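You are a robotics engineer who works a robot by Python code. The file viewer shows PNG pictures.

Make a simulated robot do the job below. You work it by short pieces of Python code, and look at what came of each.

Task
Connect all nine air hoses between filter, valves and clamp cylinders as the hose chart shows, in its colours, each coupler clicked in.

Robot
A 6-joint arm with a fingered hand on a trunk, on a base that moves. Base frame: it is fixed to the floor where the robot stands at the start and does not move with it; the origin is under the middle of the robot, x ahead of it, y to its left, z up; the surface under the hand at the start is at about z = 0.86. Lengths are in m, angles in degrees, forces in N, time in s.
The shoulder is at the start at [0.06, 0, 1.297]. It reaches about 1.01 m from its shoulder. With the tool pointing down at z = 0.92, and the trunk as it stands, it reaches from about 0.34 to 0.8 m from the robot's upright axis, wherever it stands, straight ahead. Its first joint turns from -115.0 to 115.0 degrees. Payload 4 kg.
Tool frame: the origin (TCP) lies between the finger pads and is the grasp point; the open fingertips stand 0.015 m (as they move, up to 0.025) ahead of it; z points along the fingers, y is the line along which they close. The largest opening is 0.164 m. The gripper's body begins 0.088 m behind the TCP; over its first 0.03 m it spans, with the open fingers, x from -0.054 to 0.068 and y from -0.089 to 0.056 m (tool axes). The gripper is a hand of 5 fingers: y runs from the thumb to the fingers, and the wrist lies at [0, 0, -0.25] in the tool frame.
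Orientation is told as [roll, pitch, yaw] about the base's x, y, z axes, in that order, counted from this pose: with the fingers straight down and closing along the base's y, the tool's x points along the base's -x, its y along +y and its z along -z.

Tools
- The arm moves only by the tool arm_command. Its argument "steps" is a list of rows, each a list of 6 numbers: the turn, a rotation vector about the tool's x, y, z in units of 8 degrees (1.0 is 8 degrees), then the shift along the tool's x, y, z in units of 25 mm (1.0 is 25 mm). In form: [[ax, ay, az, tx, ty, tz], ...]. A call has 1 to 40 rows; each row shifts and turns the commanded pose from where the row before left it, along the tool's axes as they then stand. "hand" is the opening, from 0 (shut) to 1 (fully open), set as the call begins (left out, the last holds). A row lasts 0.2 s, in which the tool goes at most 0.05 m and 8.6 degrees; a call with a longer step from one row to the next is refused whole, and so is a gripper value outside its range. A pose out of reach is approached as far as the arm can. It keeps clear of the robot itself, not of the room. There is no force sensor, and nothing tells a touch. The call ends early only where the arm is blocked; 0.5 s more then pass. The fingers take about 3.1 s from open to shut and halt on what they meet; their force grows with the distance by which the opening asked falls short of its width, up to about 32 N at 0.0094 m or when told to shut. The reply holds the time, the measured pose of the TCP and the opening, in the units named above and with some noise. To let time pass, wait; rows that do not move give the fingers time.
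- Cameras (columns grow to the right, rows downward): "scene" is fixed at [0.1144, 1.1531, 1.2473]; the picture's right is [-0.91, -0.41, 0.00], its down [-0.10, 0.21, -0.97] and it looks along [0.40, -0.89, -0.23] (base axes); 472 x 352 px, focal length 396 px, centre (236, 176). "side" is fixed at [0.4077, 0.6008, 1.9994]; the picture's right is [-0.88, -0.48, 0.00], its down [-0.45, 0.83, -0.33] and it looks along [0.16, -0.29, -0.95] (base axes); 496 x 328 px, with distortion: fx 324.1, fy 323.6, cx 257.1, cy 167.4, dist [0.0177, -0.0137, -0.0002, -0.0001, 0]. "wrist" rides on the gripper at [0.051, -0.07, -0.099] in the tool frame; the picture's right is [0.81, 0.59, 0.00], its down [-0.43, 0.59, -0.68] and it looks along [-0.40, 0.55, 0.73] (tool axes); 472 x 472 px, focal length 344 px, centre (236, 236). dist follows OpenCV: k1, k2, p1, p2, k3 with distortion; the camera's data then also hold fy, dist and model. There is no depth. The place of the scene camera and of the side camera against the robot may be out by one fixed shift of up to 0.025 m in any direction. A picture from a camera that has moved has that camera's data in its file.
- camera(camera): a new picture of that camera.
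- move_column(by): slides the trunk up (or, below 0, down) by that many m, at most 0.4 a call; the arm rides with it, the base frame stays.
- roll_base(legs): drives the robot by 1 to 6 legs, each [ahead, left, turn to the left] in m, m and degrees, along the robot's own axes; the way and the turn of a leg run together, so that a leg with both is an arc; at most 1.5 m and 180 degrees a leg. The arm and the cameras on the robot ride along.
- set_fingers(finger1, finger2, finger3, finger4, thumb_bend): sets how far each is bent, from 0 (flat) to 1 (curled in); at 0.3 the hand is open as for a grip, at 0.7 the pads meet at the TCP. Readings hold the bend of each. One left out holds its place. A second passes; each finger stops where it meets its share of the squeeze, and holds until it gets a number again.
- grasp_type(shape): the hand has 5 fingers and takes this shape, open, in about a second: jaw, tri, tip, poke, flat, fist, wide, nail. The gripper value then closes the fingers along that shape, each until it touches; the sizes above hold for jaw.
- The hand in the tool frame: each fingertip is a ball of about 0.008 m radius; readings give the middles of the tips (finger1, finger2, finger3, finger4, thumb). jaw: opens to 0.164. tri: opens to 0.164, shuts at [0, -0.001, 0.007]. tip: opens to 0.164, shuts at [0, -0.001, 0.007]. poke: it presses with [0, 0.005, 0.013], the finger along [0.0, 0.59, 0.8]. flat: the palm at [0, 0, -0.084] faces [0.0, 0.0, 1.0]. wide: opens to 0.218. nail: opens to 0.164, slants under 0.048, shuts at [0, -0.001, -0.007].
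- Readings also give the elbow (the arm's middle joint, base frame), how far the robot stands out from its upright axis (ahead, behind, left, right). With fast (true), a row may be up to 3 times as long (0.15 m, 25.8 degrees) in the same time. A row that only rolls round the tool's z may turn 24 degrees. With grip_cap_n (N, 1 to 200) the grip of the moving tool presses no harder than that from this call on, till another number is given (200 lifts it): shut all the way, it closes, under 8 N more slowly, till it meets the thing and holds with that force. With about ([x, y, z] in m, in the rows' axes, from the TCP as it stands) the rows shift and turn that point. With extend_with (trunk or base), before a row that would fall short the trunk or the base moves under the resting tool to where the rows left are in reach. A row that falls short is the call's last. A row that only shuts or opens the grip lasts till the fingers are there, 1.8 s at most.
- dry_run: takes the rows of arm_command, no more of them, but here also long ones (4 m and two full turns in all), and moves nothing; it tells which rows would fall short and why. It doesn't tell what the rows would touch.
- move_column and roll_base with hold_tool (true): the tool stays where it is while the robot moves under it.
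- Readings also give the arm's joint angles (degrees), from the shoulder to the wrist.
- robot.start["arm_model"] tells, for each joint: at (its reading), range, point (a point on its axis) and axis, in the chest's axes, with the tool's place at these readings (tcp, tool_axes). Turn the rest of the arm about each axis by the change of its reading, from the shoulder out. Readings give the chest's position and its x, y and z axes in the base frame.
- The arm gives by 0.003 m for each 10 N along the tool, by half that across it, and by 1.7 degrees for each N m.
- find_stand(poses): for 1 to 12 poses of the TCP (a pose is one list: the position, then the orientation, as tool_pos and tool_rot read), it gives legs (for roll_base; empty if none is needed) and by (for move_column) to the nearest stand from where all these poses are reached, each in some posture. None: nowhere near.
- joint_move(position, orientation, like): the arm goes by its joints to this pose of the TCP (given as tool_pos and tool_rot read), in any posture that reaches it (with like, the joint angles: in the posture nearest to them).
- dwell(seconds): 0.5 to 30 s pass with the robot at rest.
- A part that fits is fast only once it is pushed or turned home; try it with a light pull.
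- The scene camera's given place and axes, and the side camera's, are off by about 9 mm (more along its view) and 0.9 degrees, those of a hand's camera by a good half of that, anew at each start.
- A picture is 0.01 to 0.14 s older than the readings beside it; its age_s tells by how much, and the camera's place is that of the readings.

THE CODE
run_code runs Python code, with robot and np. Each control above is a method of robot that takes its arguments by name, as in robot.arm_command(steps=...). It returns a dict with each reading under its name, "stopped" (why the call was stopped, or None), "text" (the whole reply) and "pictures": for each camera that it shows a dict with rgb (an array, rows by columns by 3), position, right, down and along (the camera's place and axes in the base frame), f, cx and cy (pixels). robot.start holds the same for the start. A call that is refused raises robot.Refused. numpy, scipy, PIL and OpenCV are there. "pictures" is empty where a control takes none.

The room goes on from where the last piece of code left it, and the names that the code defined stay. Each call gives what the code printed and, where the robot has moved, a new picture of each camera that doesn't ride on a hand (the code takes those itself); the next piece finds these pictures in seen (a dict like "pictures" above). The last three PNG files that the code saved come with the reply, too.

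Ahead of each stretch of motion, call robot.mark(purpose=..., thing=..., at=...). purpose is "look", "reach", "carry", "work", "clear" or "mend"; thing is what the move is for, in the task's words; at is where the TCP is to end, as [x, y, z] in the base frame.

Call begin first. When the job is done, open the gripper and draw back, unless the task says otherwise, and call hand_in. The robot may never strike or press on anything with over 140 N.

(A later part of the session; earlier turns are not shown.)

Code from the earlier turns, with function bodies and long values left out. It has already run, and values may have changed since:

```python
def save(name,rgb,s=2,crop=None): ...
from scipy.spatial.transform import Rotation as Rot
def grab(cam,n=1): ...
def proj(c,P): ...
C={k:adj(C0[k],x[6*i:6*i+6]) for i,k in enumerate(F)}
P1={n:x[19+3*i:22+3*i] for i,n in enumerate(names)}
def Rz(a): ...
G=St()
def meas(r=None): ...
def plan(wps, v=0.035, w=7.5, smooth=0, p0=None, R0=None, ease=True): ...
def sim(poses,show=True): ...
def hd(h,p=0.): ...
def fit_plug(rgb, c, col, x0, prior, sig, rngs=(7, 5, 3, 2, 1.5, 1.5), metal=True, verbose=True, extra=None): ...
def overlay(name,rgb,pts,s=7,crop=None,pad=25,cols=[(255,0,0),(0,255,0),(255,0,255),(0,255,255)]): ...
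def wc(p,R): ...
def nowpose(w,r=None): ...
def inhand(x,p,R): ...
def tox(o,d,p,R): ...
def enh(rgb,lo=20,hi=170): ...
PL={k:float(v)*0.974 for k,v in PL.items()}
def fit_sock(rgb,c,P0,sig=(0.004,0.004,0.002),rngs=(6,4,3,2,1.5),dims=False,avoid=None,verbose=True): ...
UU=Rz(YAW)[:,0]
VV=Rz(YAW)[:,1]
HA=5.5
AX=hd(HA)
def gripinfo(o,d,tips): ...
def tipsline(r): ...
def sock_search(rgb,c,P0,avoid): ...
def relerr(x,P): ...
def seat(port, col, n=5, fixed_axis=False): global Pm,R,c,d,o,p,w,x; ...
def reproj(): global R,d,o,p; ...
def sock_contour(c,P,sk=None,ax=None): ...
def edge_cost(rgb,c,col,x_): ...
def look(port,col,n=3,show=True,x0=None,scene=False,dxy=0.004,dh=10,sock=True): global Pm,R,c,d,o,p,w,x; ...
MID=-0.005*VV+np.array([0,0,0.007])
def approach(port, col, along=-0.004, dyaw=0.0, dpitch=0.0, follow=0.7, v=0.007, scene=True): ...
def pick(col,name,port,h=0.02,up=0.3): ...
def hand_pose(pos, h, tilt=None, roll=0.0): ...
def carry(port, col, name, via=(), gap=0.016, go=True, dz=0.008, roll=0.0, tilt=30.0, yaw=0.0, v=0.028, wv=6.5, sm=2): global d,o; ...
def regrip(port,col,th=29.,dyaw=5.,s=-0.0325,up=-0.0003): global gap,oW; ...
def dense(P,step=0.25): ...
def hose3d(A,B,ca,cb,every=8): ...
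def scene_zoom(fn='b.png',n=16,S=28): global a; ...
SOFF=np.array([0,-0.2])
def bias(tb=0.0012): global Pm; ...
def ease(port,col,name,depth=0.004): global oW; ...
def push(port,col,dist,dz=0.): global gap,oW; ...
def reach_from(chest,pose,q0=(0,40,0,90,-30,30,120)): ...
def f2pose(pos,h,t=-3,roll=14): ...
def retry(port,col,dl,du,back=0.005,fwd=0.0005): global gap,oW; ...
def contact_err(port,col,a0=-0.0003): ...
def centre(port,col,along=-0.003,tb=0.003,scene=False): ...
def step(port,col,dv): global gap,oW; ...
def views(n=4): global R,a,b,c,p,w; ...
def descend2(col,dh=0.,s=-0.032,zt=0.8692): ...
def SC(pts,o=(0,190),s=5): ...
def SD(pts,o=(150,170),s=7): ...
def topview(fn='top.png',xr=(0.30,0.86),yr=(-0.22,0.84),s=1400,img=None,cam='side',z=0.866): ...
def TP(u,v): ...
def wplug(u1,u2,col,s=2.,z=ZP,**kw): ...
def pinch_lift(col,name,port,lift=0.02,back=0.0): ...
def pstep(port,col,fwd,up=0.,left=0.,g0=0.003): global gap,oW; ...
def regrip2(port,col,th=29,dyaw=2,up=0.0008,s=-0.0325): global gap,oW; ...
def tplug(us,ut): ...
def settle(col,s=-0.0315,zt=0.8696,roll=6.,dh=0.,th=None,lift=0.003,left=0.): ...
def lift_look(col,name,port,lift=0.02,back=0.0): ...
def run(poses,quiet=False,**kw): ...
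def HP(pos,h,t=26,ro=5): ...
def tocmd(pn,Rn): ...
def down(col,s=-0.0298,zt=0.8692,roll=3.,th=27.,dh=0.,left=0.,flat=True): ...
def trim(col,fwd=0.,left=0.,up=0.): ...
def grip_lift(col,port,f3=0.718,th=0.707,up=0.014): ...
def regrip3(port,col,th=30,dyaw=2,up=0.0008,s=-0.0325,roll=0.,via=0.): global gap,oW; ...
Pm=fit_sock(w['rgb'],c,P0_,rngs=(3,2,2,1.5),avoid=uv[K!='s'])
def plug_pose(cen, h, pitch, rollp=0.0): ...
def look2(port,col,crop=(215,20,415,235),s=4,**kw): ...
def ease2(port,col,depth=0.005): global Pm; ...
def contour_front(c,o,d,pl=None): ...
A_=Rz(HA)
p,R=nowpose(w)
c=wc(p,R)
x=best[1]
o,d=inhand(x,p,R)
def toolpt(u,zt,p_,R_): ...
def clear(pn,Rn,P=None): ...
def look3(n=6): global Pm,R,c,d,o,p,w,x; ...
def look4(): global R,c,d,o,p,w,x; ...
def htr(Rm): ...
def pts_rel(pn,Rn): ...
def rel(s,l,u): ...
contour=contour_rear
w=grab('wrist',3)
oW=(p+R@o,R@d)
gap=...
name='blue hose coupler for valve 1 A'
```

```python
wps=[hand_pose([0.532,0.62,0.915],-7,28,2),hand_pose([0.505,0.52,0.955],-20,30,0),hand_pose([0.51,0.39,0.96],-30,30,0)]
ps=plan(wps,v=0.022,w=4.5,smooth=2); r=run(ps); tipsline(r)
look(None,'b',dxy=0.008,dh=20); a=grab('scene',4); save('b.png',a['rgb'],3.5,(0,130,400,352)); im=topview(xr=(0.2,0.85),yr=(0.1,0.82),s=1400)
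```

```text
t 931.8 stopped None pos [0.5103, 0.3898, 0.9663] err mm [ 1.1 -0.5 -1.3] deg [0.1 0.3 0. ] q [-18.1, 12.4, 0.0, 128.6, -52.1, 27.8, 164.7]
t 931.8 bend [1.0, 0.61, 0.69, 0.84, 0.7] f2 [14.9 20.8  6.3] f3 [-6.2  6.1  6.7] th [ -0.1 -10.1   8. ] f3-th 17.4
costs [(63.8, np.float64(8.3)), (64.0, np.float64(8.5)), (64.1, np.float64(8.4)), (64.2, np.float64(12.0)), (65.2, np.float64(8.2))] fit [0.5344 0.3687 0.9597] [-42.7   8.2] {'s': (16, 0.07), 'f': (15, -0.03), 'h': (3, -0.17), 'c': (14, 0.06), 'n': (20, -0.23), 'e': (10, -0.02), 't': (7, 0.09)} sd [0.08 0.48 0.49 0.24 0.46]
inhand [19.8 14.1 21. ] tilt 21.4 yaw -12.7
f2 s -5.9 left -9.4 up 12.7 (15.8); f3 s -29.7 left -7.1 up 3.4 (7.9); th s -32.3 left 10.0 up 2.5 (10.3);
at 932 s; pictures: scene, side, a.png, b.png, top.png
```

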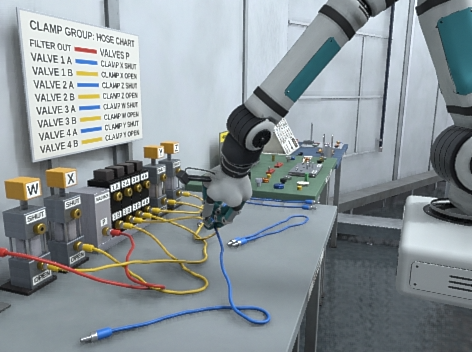

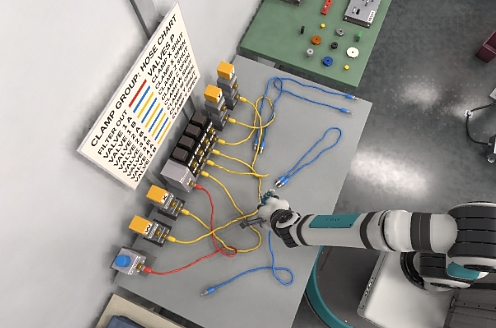

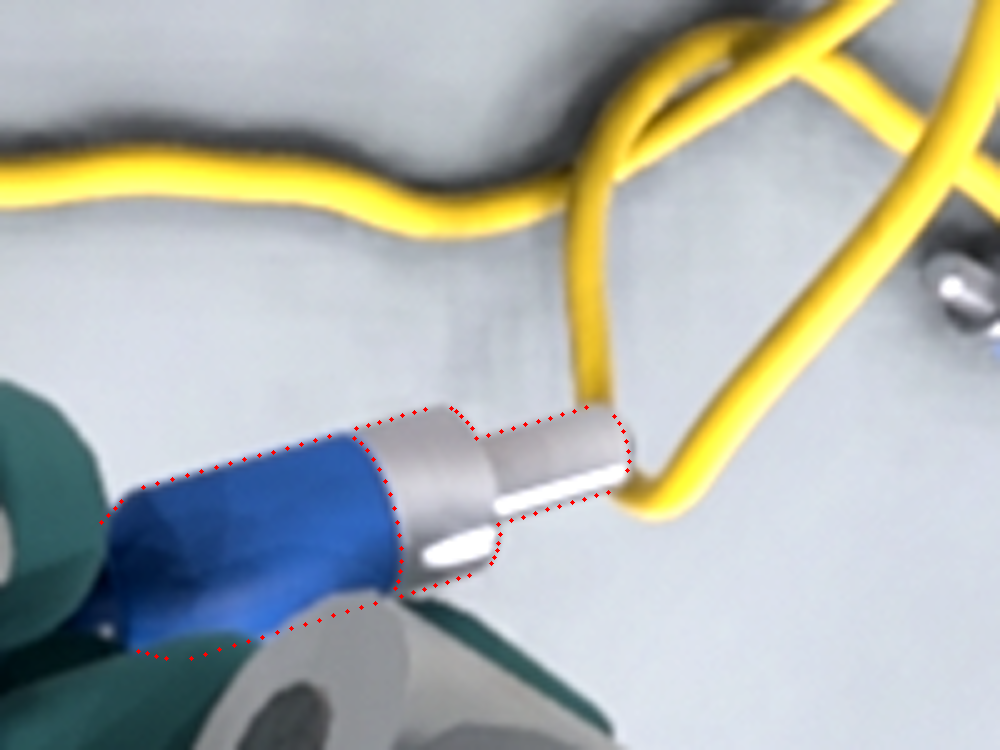

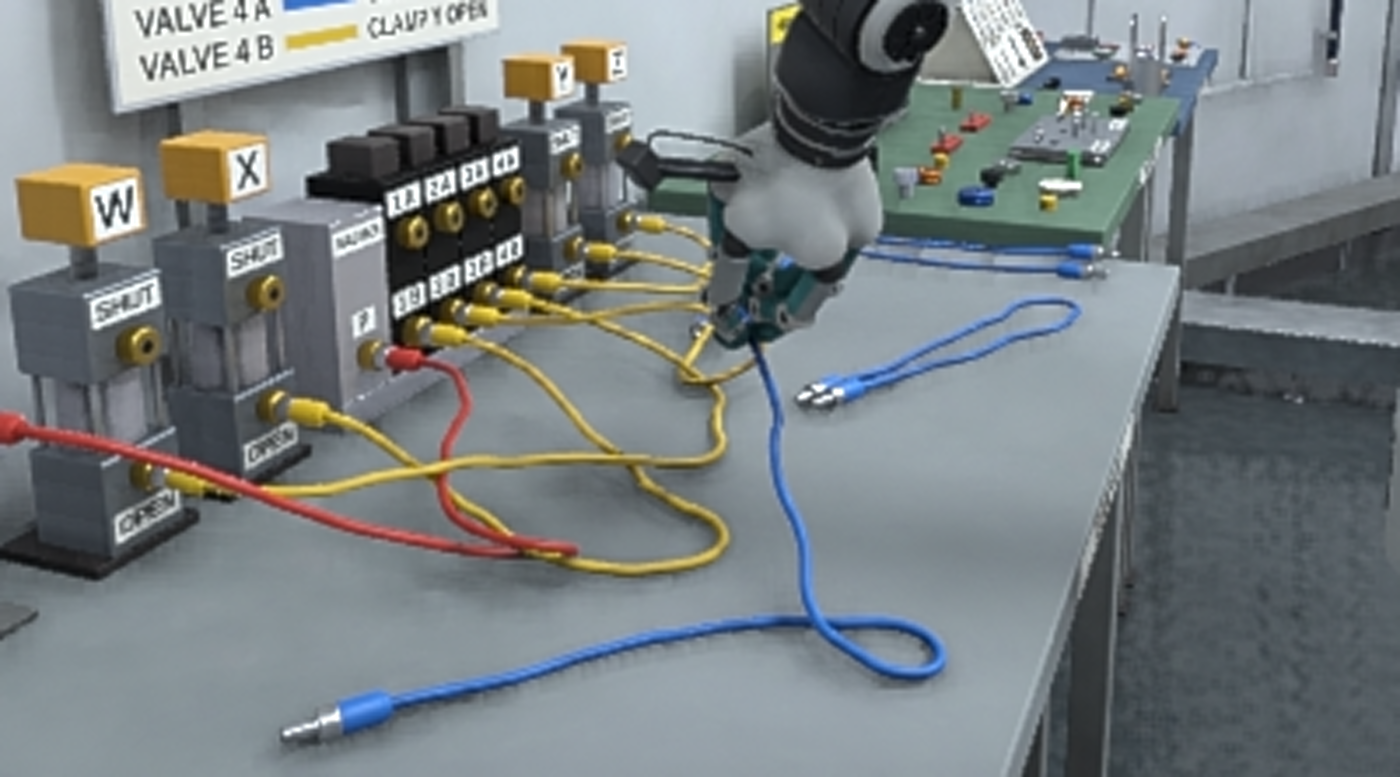

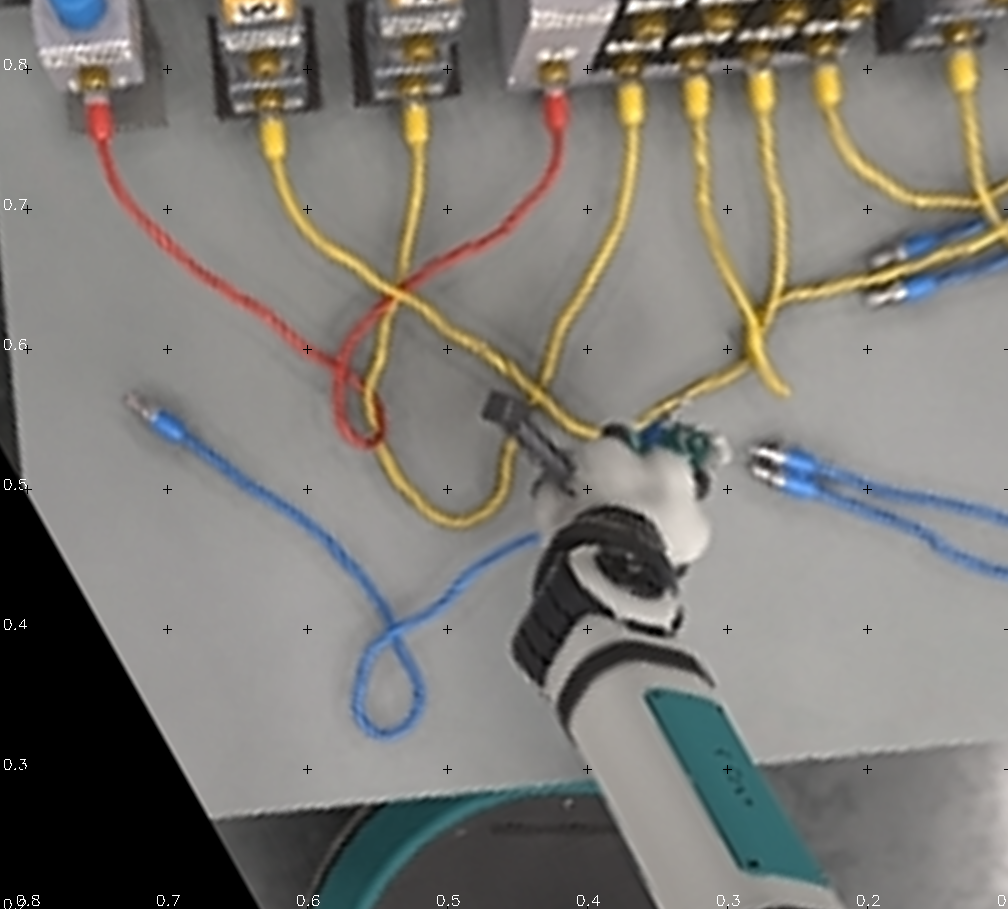

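```python
ps=carry('A1','b',name,via=[([0.59,0.378,0.995],-8,28,0)],gap=0.020,dz=0.004,tilt=22,yaw=-12,v=0.02,wv=4.5)
a=grab('scene',4); save('b.png',a['rgb'],3.5,(0,130,400,352)); im=topview(xr=(0.2,0.85),yr=(0.1,0.82),s=1400)
```

```text
rows 15 min [-18.  12.   0.  87. -52.  22.  49.] max [ -2.  35.   0. 128.  10.  37. 163.] end [-2. 35.  0. 87. 10. 37. 50.] err 0.0 maxstep 13.5
[[  0.513   0.39    0.969 -28.865]
 [  0.556   0.383   0.988 -16.983]
 [  0.605   0.377   1.002  -3.994]
 [  0.657   0.373   0.999   8.849]
 [  0.701   0.371   0.994  17.485]]
t 935.5 stopped None pos [0.7122, 0.3712, 0.9907] err mm [ 2.2 -1.  -1.7] deg [ 0.3 -0.2  0. ] q [-1.4, 34.6, 0.0, 87.4, 10.6, 36.9, 48.7]
t 935.5 bend [1.0, 0.61, 0.69, 0.84, 0.7] f2 [14.7 21.4  6.2] f3 [-6.2  6.1  6.7] th [ -0.1 -10.1   8. ] f3-th 17.4
costs [(70.3, np.float64(18.6)), (70.4, np.float64(18.6)), (74.5, np.float64(17.9)), (74.6, np.float64(17.8)), (74.7, np.float64(17.8))] fit [0.7408 0.3766 0.988 ] [10.9 18.6] {'s': (14, 0.01), 'f': (13, -0.02), 'h': (3, 0.1), 'c': (13, -0.81), 'n': (19, -0.11), 'e': (10, 0.36), 't': (7, -0.06)} sd [0.31 0.24 0.44 0.35 0.63]
inhand [23.  11.6 13.3] tilt 3.5 yaw -6.3
f2 s -3.9 left -12.4 up 6.8 (14.2); f3 s -29.2 left -7.0 up 4.8 (8.5); th s -30.2 left 10.2 up 3.5 (10.8); 
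sock [0.7831 0.38   0.9847] d [-0.1  0.1 -0.1] {'o': (5, 0.21), 'r': (6, -0.44), 'd': (24, 0.2)} sd [0.31 0.16 0.29]
  vs map [-0.3  0.6 -0.1]
tip-sock along,left,up mm [-19.9   2.8  11. ] yaw 5.4 pitch 18.6
entry err [-19.8   2.7  10.4]
at 936 s; pictures: scene, side, a.png, b.png, top.png
```

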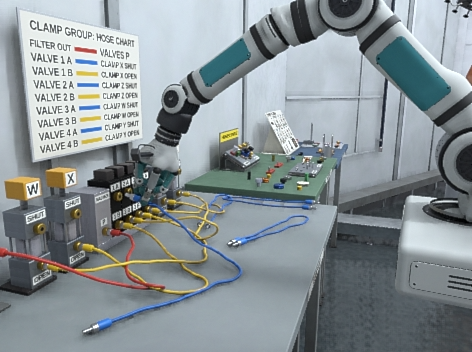

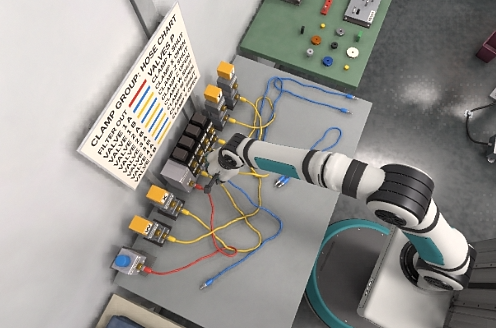

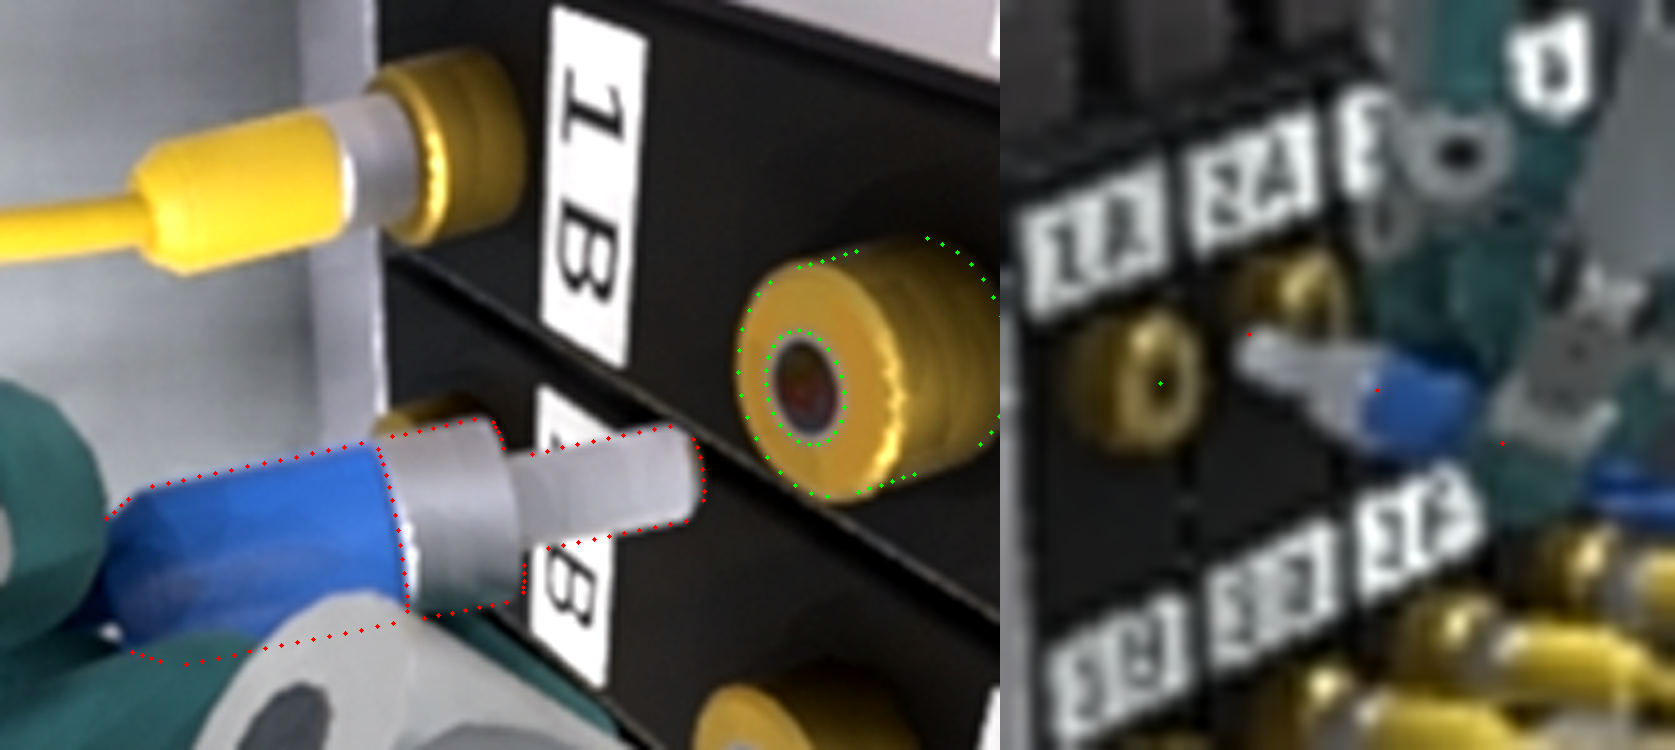

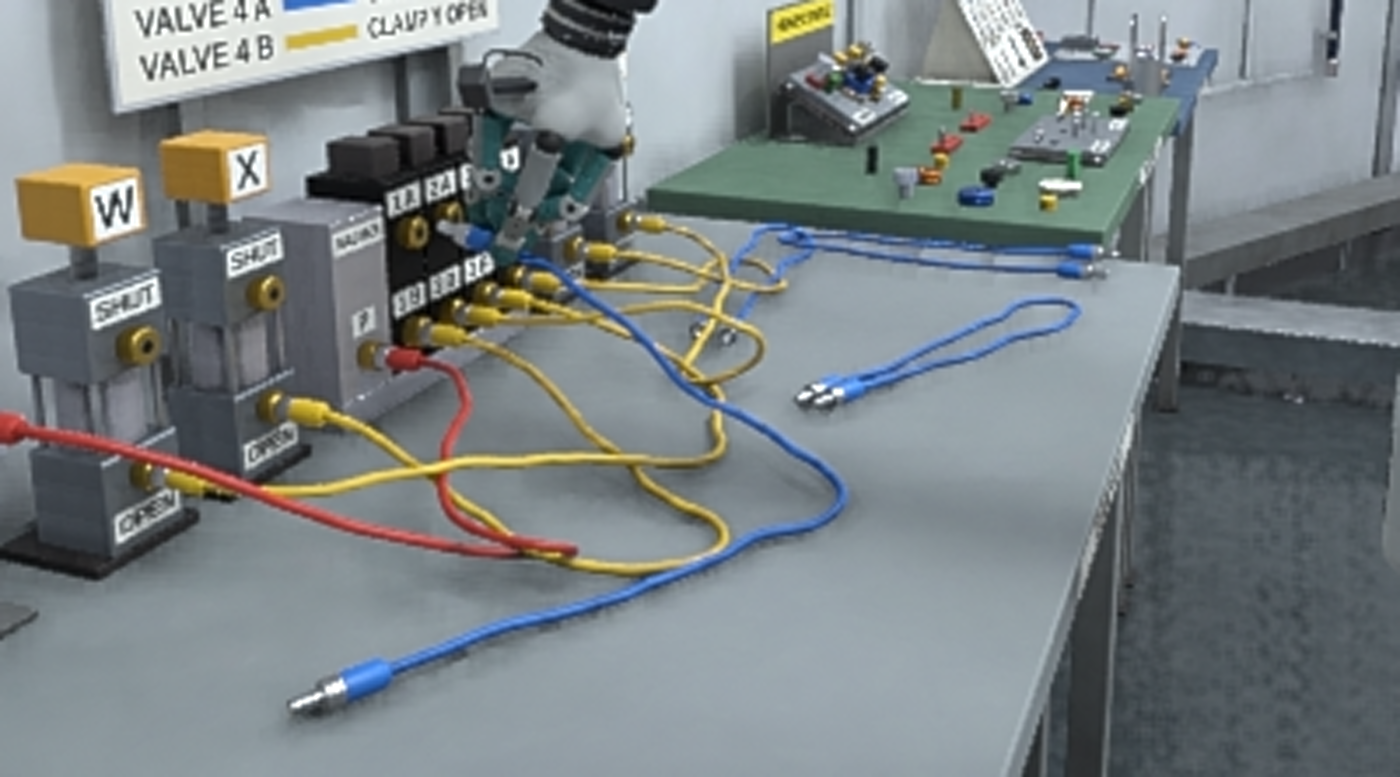

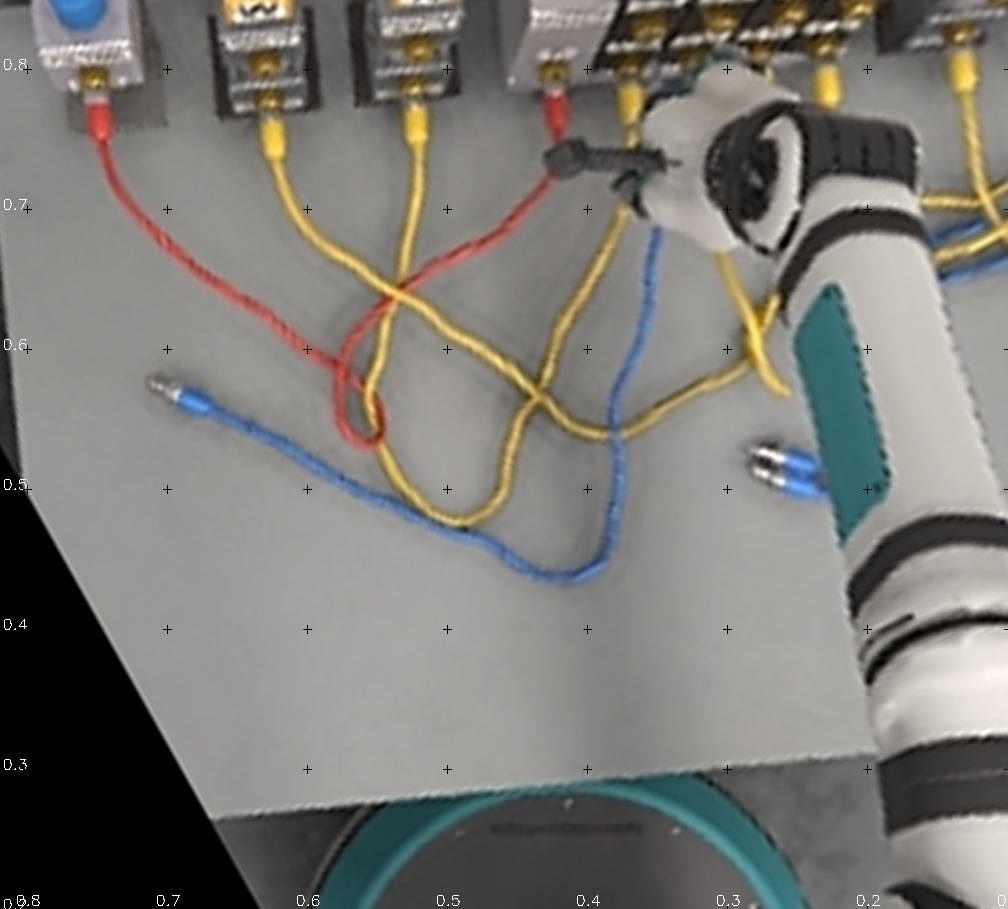

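```python
approach('A1','b',along=-0.005,dyaw=-5,dpitch=-11,follow=0.8); z_=scene_zoom()
```

```text
rows 5 min [-3. 36.  0. 71.  4. 40. 52.] max [-2. 43.  0. 85.  8. 55. 61.] end [-3. 43.  0. 71.  4. 55. 61.] err 0.0 maxstep 4.8
t 937.1 stopped None pos [0.7273, 0.3739, 0.9894] err mm [ 2.6 -0.5 -0.3] deg [ 0.  -0.2 -0.1] q [-2.6, 43.3, 0.0, 71.0, 3.8, 54.6, 60.6]
t 937.1 bend [1.0, 0.61, 0.69, 0.84, 0.7] f2 [14.7 21.4  6.2] f3 [-6.2  6.1  6.7] th [ -0.1 -10.1   8. ] f3-th 17.4
costs [(77.8, np.float64(-6.2)), (78.2, np.float64(4.7)), (78.3, np.float64(4.7)), (80.1, np.float64(4.6)), (80.2, np.float64(4.6))] fit [0.7563 0.3699 0.9704] [-2.9 -6.1] {'s': (16, 0.05), 'f': (10, -0.19), 'h': (5, -0.25), 'c': (11, 0.41), 'n': (17, 0.07), 'e': (3, -0.44), 't': (7, 0.11)} sd [0.24 0.38 0.65 0.36 0.63]
inhand [18.8 17.5 23.8] tilt 17.3 yaw -15.3
f2 s -6.2 left -6.9 up 16.0 (17.4); f3 s -30.9 left -5.2 up 8.2 (9.7); th s -34.3 left 11.8 up 7.2 (13.8); 
sock [0.7841 0.3797 0.9848] d [-0.   0.1  0. ] {'o': (9, 0.14), 'r': (4, 0.12), 'd': (22, -0.04)} sd [0.18 0.17 0.27]
  vs map [0.8 0.4 0. ]
tip-sock along,left,up mm [ -5.1 -10.6 -17. ] yaw -8.4 pitch -6.1
entry err [ -5.  -10.5 -17.1]
at 937 s; pictures: scene, side, a.png, b.png
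```

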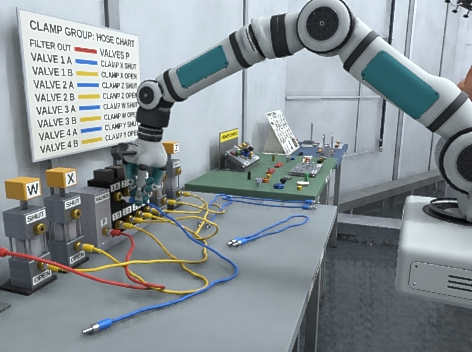

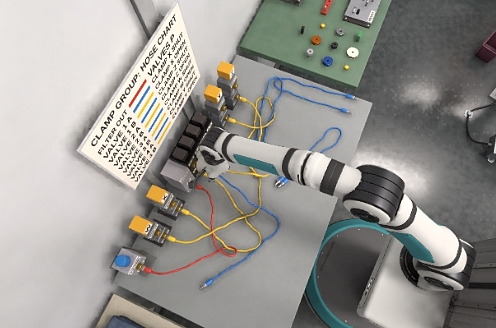

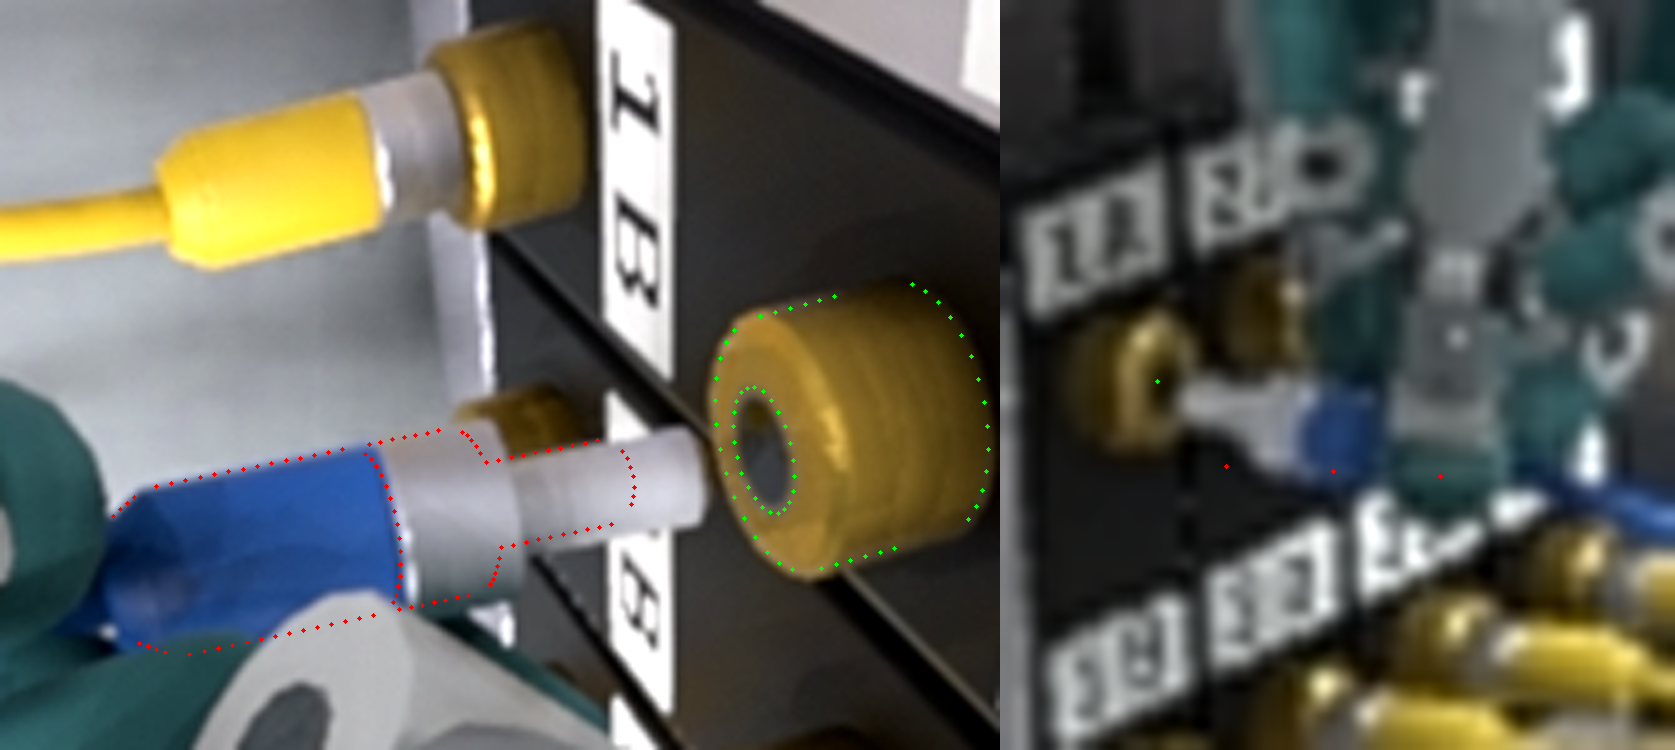

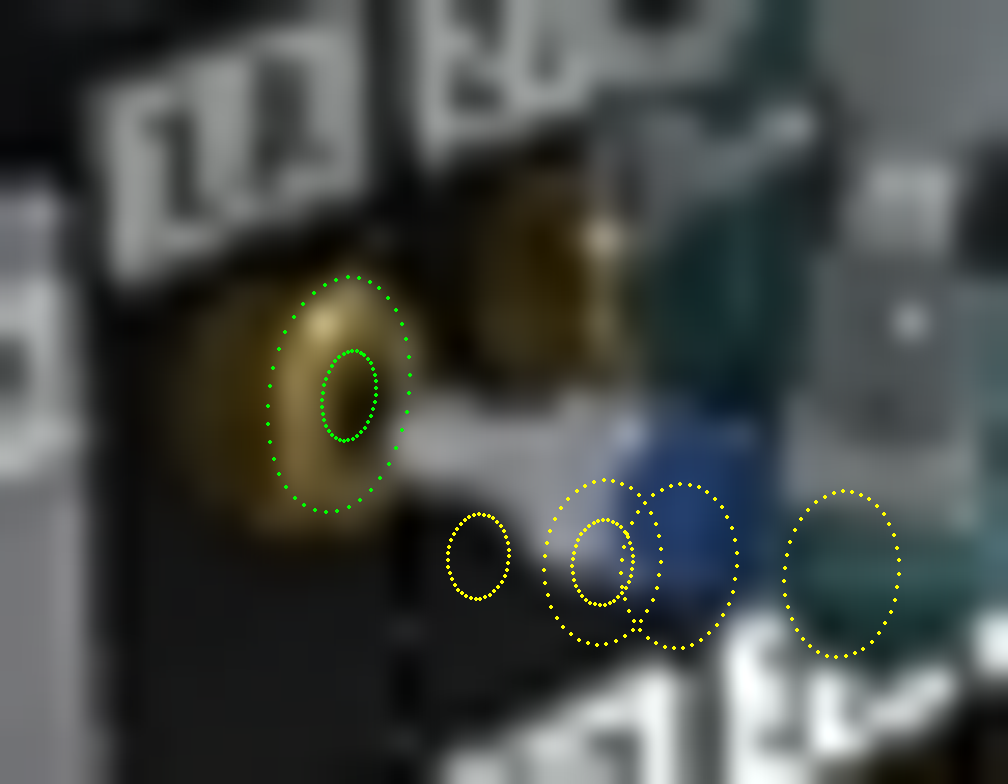

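```python
def dirin(tilt,yaw):
    t_,y_=np.radians(tilt),np.radians(yaw); return np.cos(y_)*(np.cos(t_)*UU+np.sin(t_)*np.array([0,0,1.]))-np.sin(y_)*VV
def refit(port,col,o0,tilt,yaw,rngs=(2,2,2,1.5,1.5),crop=(215,85,415,235)):
    global x,o,d,Pm
    x0=tox(np.array(o0)*1e-3,dirin(tilt,yaw),p,R)
    x=fit_plug(w['rgb'],c,col,x0,x0,np.array([.01,.01,.01,15,15]),rngs=rngs); o,d=inhand(x,p,R)
    print('inhand',(o*1e3).round(1),'tilt %.1f yaw %.1f'%(np.degrees(np.arctan2(d[2],d@UU)),np.degrees(np.arcsin(-d@VV))),'cost %.1f'%edge_cost(w['rgb'],c,col,x)); gripinfo(o,d,G.last['fingertips'])
    uv,_,K=contour(c,x[:3],hd(*x[3:])); pts=[uv]
    if port:
        P0_=sock_search(w['rgb'],c,P1[port],uv[K!='s']); Pm=fit_sock(w['rgb'],c,P0_,rngs=(3,2,2,1.5),avoid=uv[K!='s']); relerr(x,Pm); pts.append(sock_contour(c,Pm)[0])
    overlay('a.png',enh(w['rgb'],5,max(140,np.percentile(w['rgb'][80:240,180:400],97))),pts,s=6,crop=crop)
refit('A1','b',(23,11.6,13.3),3.5,-6.3); z_=scene_zoom()
```

```text
fit [0.755  0.3764 0.9815] [6.4 9.3] {'s': (14, 0.04), 'f': (13, 0.1), 'h': (3, -0.03), 'c': (14, 0.39), 'n': (20, -0.37), 'e': (8, -0.26), 't': (7, 0.14)} sd [0.19 0.25 0.43 0.33 0.61]
inhand [23.1 11.7 13.1] tilt 1.8 yaw -5.6 cost 61.6
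f2 s -4.0 left -12.3 up 6.7 (14.0); f3 s -29.2 left -6.6 up 5.5 (8.6); th s -30.1 left 10.7 up 4.2 (11.5); 
sock [0.7841 0.3797 0.9848] d [-0.   0.1  0. ] {'o': (9, 0.14), 'r': (4, 0.12), 'd': (22, -0.04)} sd [0.18 0.17 0.27]
tip-sock along,left,up mm [-5.7 -0.2  0.5] yaw 0.9 pitch 9.3
a.png crop (215, 85, 415, 235) s 6
at 937 s; pictures: a.png, b.png
```

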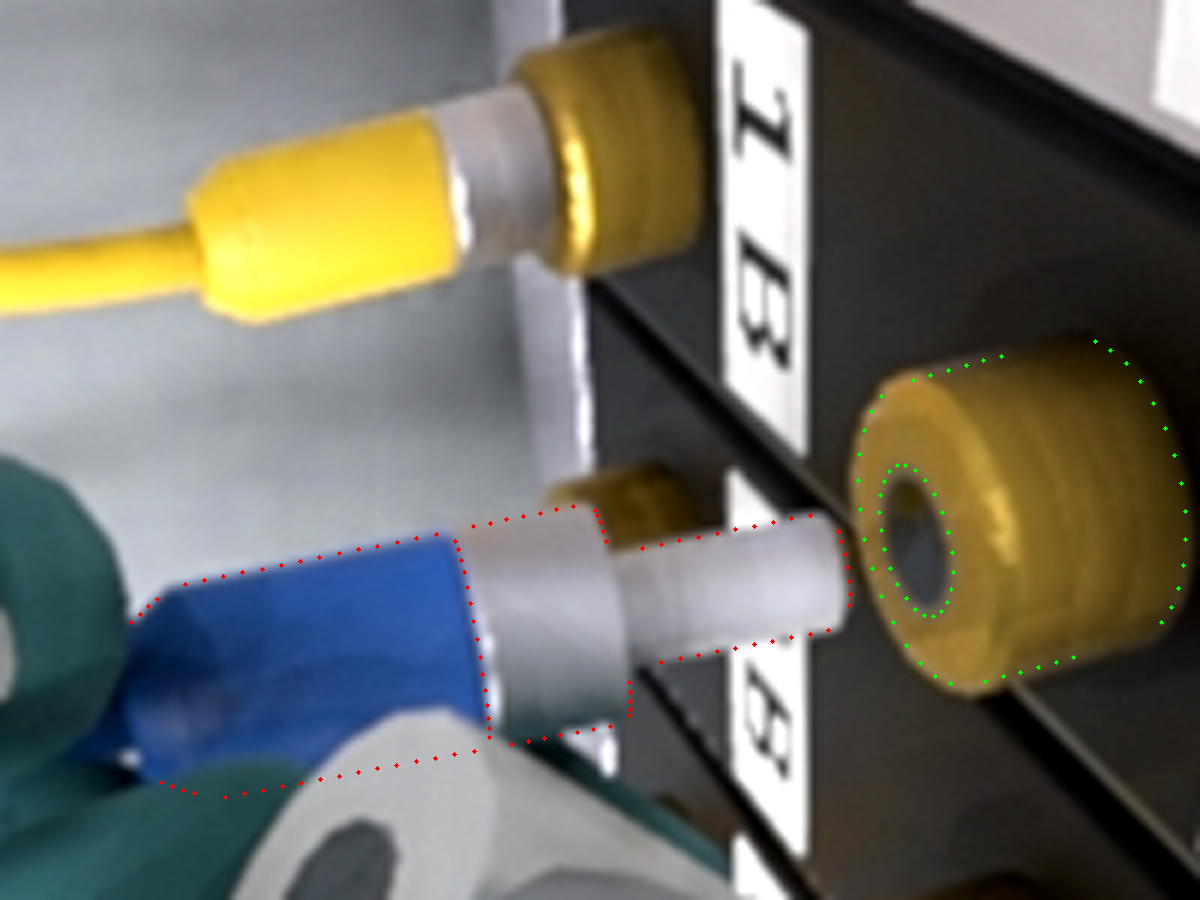

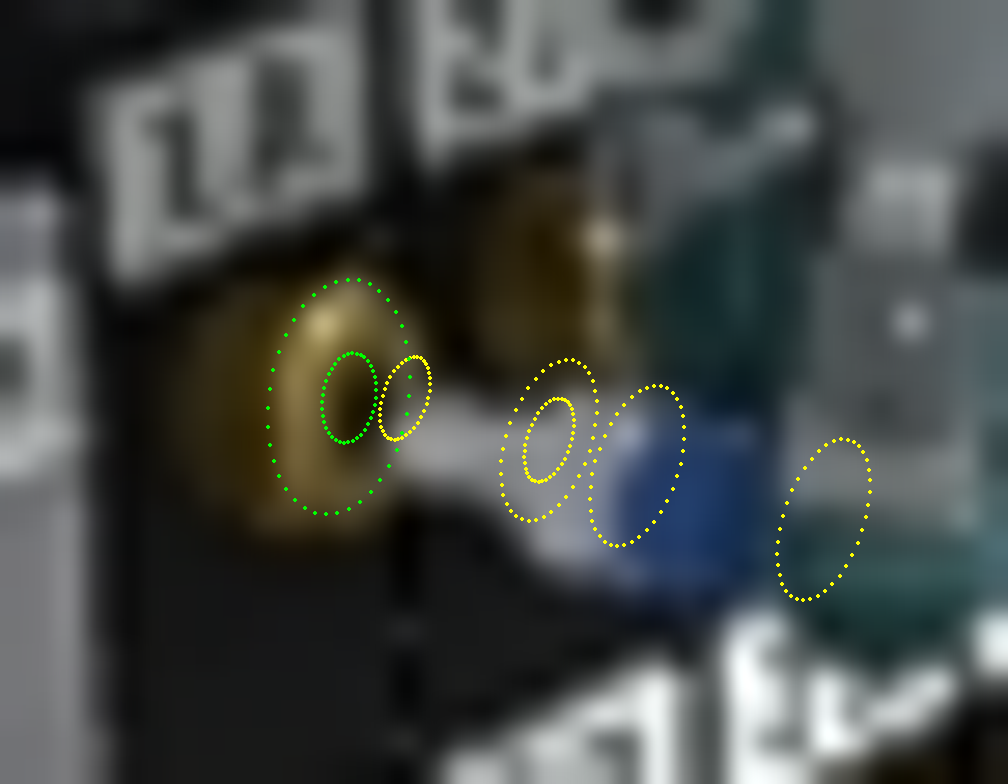

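```python
a=grab('scene',24); cs=C['scene']; f=a['rgb'].astype(np.float32); u=proj(cs,Pm)[0]; print('SOFF',SOFF,u)
x0_,y0_=int(u[0])-12,int(u[1])-14
np.set_printoptions(linewidth=250)
L=f.mean(2); print('cols',np.arange(x0_+6,x0_+28)); 
for yy in range(y0_+7,y0_+24): print(yy,L[yy,x0_+6:x0_+28].round(0).astype(int))
dd=hd(*x[3:]); v=x[:3]+0.02*dd-c['t']; v/=np.linalg.norm(v); print('ray',Rz(HA).T@v)
for dl in (0,0.002,0.004): print(dl,[ (proj(cs,x[:3]+s*dd+dl*v)[0]+SOFF-0.5).round(2).tolist() for s in (0.024,0.018,0.012,0.0045,-0.008)])
print('sock',(proj(cs,Pm)[0]+SOFF-0.5).round(2))
```

```text
SOFF [ 0.  -0.2] [119.47358184 196.41658076]
cols [113 114 115 116 117 118 119 120 121 122 123 124 125 126 127 128 129 130 131 132 133 134]
189 [ 68  92 125  98  88  52  38  13   9  14  13  19  32  33  41  84  58  78  65  53  51  38]
190 [133 108  58  33  26   8  12  32  15  15  15  24  27  20  55 138  89  70  43  37  48  38]
191 [58 39 13  9  7 11 38 22  5 12 12 27 29 22 32 87 61 43 31 37 49 37]
192 [  9  13  31  31  31  75 107  62  19   9  12  29  34  29  29  70  39  37  32  36  52  36]
193 [ 15  34  38  32  71 161 109  75  55  16  11  36  43  36  40  85  46  40  36  36  44  36]
194 [ 20  38  37  43  94 117  72  62  79  24   5  30  41  35  34  68  61  41  37  38  33  36]
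195 [ 27  36  36  48 109  83  41  34  72  40  27  18  34  37  53  56  69  41  33  32  24  33]
196 [ 28  36  33  45 102  76  22  24  85 105  97  63  65  73 122 109 108  73  56  32  29  37]
197 [ 27  32  28  38  89  73  23  48 134 146 142 136 136 140 136 131 152  86  69  66  72  49]
198 [ 23  30  28  37  87  71  48  63 121 146 142 133 133 140 134 137 106  68  65  62  53  59]
199 [ 17  29  30  38  72  71  71  69  51  72  80 106 130 141 138 129  76  65  68  61  50  62]
200 [ 18  20  21  44  52  47  55  34   5  16  21  44  96 142 141 124  72  66  69  58  49  54]
201 [ 19  17  15  19  20  17  21  16   2  18  18  15  56 134 144 124  77  64  65  53  50  60]
202 [20 20 19 17 17 17 18 19  4 20 22 21 23 55 81 78 90 68 66 57 45 58]
203 [21 21 20 21 21 21 22 20 12 21 23 24 23 22 29 31 40 36 45 38 76 94]
204 [ 21  21  21  23  23  23  22  24  35  25  24  25  26  27  26  25  21  23  32  68 182 192]
205 [ 22  21  23  23  24  24  24  23  14  22  25  25  25  25  20  23  62  87  42  99 247 154]
ray [ 0.33825029 -0.53470518 -0.77438822]
0 [[120.94, 195.72], [123.02, 196.32], [125.09, 196.92], [127.7, 197.68], [132.07, 198.95]]
0.002 [[121.0, 196.19], [123.07, 196.79], [125.14, 197.39], [127.75, 198.15], [132.11, 199.41]]
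0.004 [[121.06, 196.65], [123.12, 197.25], [125.2, 197.85], [127.79, 198.61], [132.15, 199.87]]
sock [118.97 195.72]
at 937 s; pictures: none, as the robot has not moved
```

```python
TBB=0.0033
bias(TBB); o_=o*1e3; ti_=np.degrees(np.arctan2(d[2],d@UU)); ya_=np.degrees(np.arcsin(-d@VV))
ease2('A1','b',0.0035)
def snap(n=5):
    global w,p,R,c
    w=grab('wrist',n); p,R=nowpose(w); c=wc(p,R)
snap(); refit('A1','b',o_,ti_,ya_,rngs=(3,2,2,1.5,1.5)); z_=scene_zoom()
```

```text
biased err [-4.4 -2.  -2.3]
t 938.4 stopped None pos [0.7345, 0.3753, 0.9897] err mm [ 2.2 -1.8 -2.3] deg [ 0.  -0.2 -0.1] q [-2.8, 44.4, 0.0, 68.9, 3.7, 55.6, 61.0]
t 938.4 bend [1.0, 0.61, 0.69, 0.84, 0.7] f2 [14.7 21.4  6.2] f3 [-6.2  6.1  6.7] th [ -0.1 -10.1   8. ] f3-th 17.4
fit [0.7615 0.3791 0.9836] [ 7.  10.4] {'s': (14, 0.09), 'f': (13, -0.01), 'h': (3, -0.06), 'c': (14, -0.14), 'n': (20, 0.07), 'e': (10, 0.01), 't': (6, -0.08)} sd [0.18 0.24 0.41 0.34 0.61]
inhand [23.4 11.2 12. ] tilt 0.8 yaw -4.9 cost 66.2
f2 s -4.1 left -12.8 up 5.7 (14.1); f3 s -29.3 left -6.9 up 4.9 (8.4); th s -30.0 left 10.4 up 3.6 (11.1); 
sock [0.7842 0.3786 0.9832] d [ 0.4 -0.7 -1.6] {'o': (10, 0.05), 'r': (6, 0.0), 'd': (2, -0.59)} sd [0.2  0.21 0.33]
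tip-sock along,left,up mm [0.9 3.3 4.7] yaw 1.5 pitch 10.4
a.png crop (215, 85, 415, 235) s 6
at 938 s; pictures: scene, side, a.png, b.png
```

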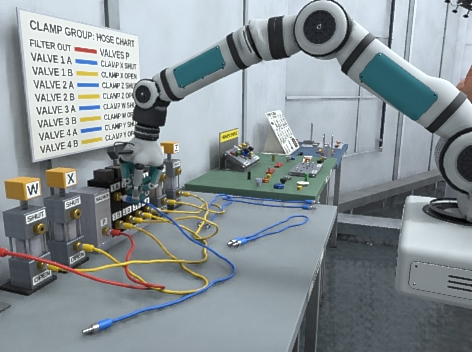

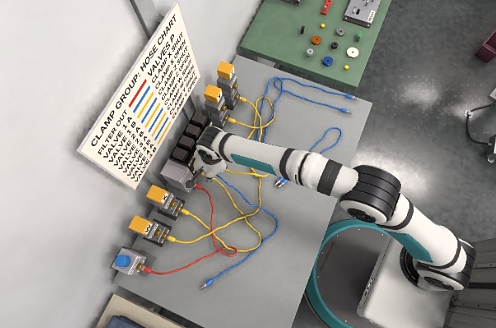

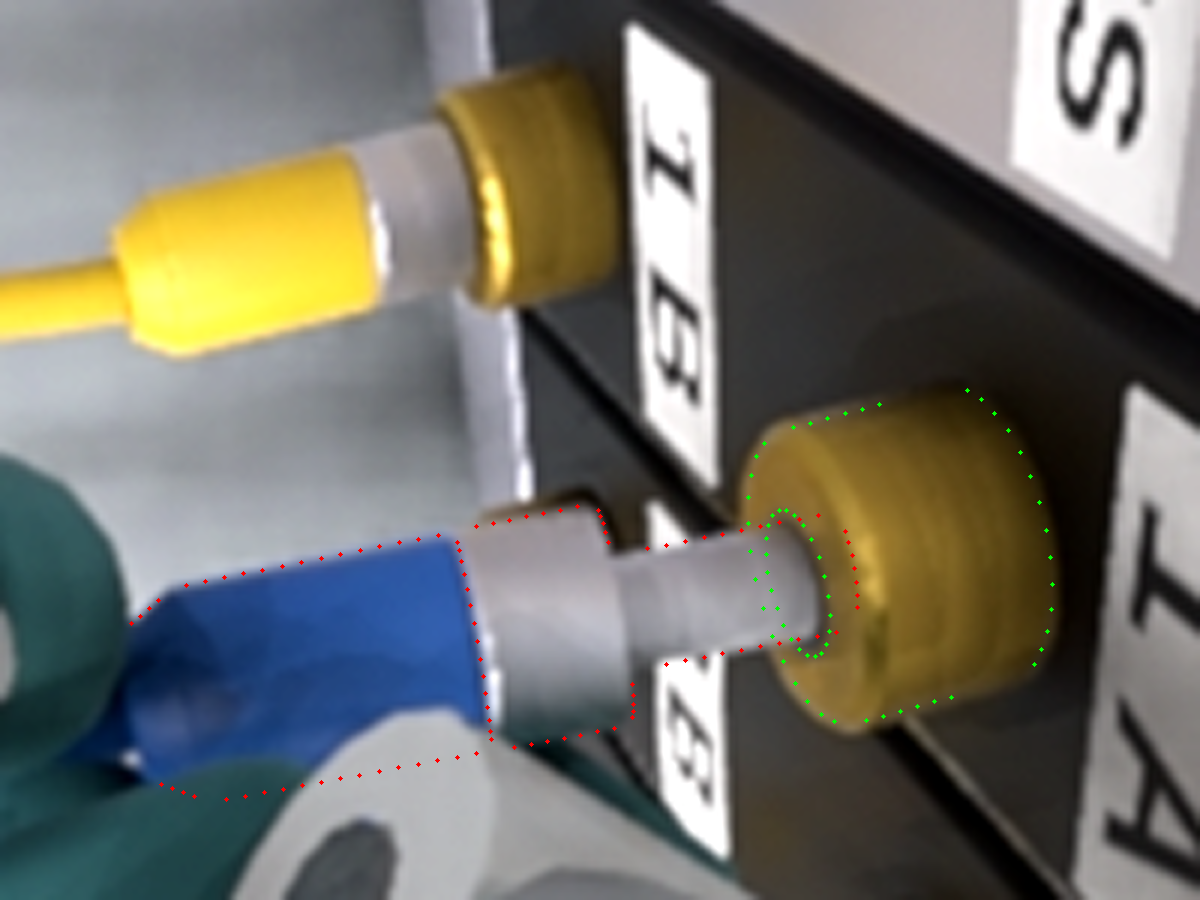

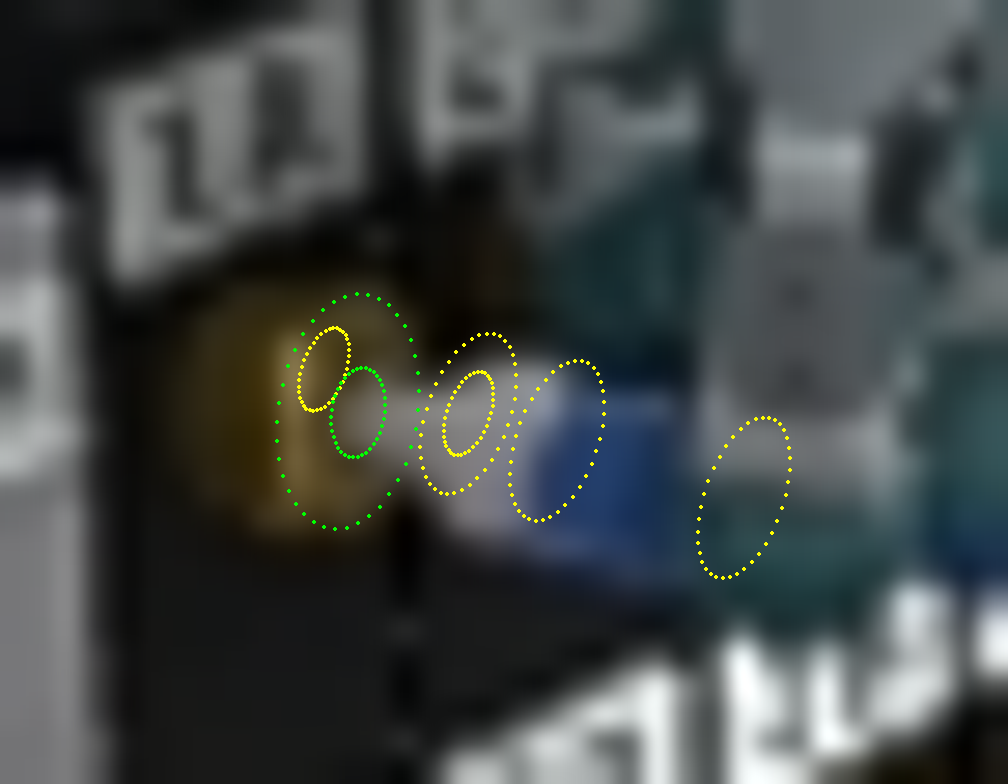

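```python
def level_in(port,col,fwd=0.0075,up=0.008,left=0.001,dtilt=6.,g0=0.007):
    global oW,gap
    M=G.p+G.R@MID; lf=np.cross([0,0,1.],AX); Rk=lambda k:Rot.from_rotvec(-lf*np.radians(dtilt*k)).as_matrix()@G.R
    wps=[(M+A_@np.array([fwd*f1,left*f2,up*f2])-Rk(k)@MID,Rk(k)) for f1,f2,k in ((0.3,0.4,0),(0.62,0.85,0.4),(1,1,1))]
    r=run(plan(wps,v=0.0025,w=2,smooth=0.3)); tipsline(r)
    oW=(P1[port]-AX*(PL['s_col']+g0),AX); reproj(); gap,im=seat(port,col); print('lag %.1f'%((G.p-meas()[0])@AX*1e3))
    save('b.png',enh(w['rgb'],5,200),4,(110,90,440,290))
level_in('A1','b',fwd=0.0078)
```

```text
t 940.1 stopped None pos [0.7413, 0.3771, 0.9998] err mm [ 2.1 -1.7 -0.3] deg [ 0.3 -0.3  0.1] q [-2.8, 41.2, 0.0, 74.1, 4.7, 47.7, 60.0]
t 940.1 bend [1.0, 0.61, 0.7, 0.84, 0.7] f2 [15.8 22.2  5.7] f3 [-7.5  3.2  8.2] th [ 0.7 -6.8  5.2] f3-th 13.3
SEAT A1 collar gap 12.0 mm yaw -4.8 pitch 4.6 sock in tool [30.8 18.7 26.4] plug in tool [13.3  7.4 21.9] n 47
f2 s 5.9 left -12.4 up 17.3 (21.3); f3 s -22.6 left -7.2 up 8.8 (11.4); th s -21.2 left 5.4 up 12.7 (13.8); 
lag -1.9
at 940 s; pictures: scene, side, a.png, b.png
```

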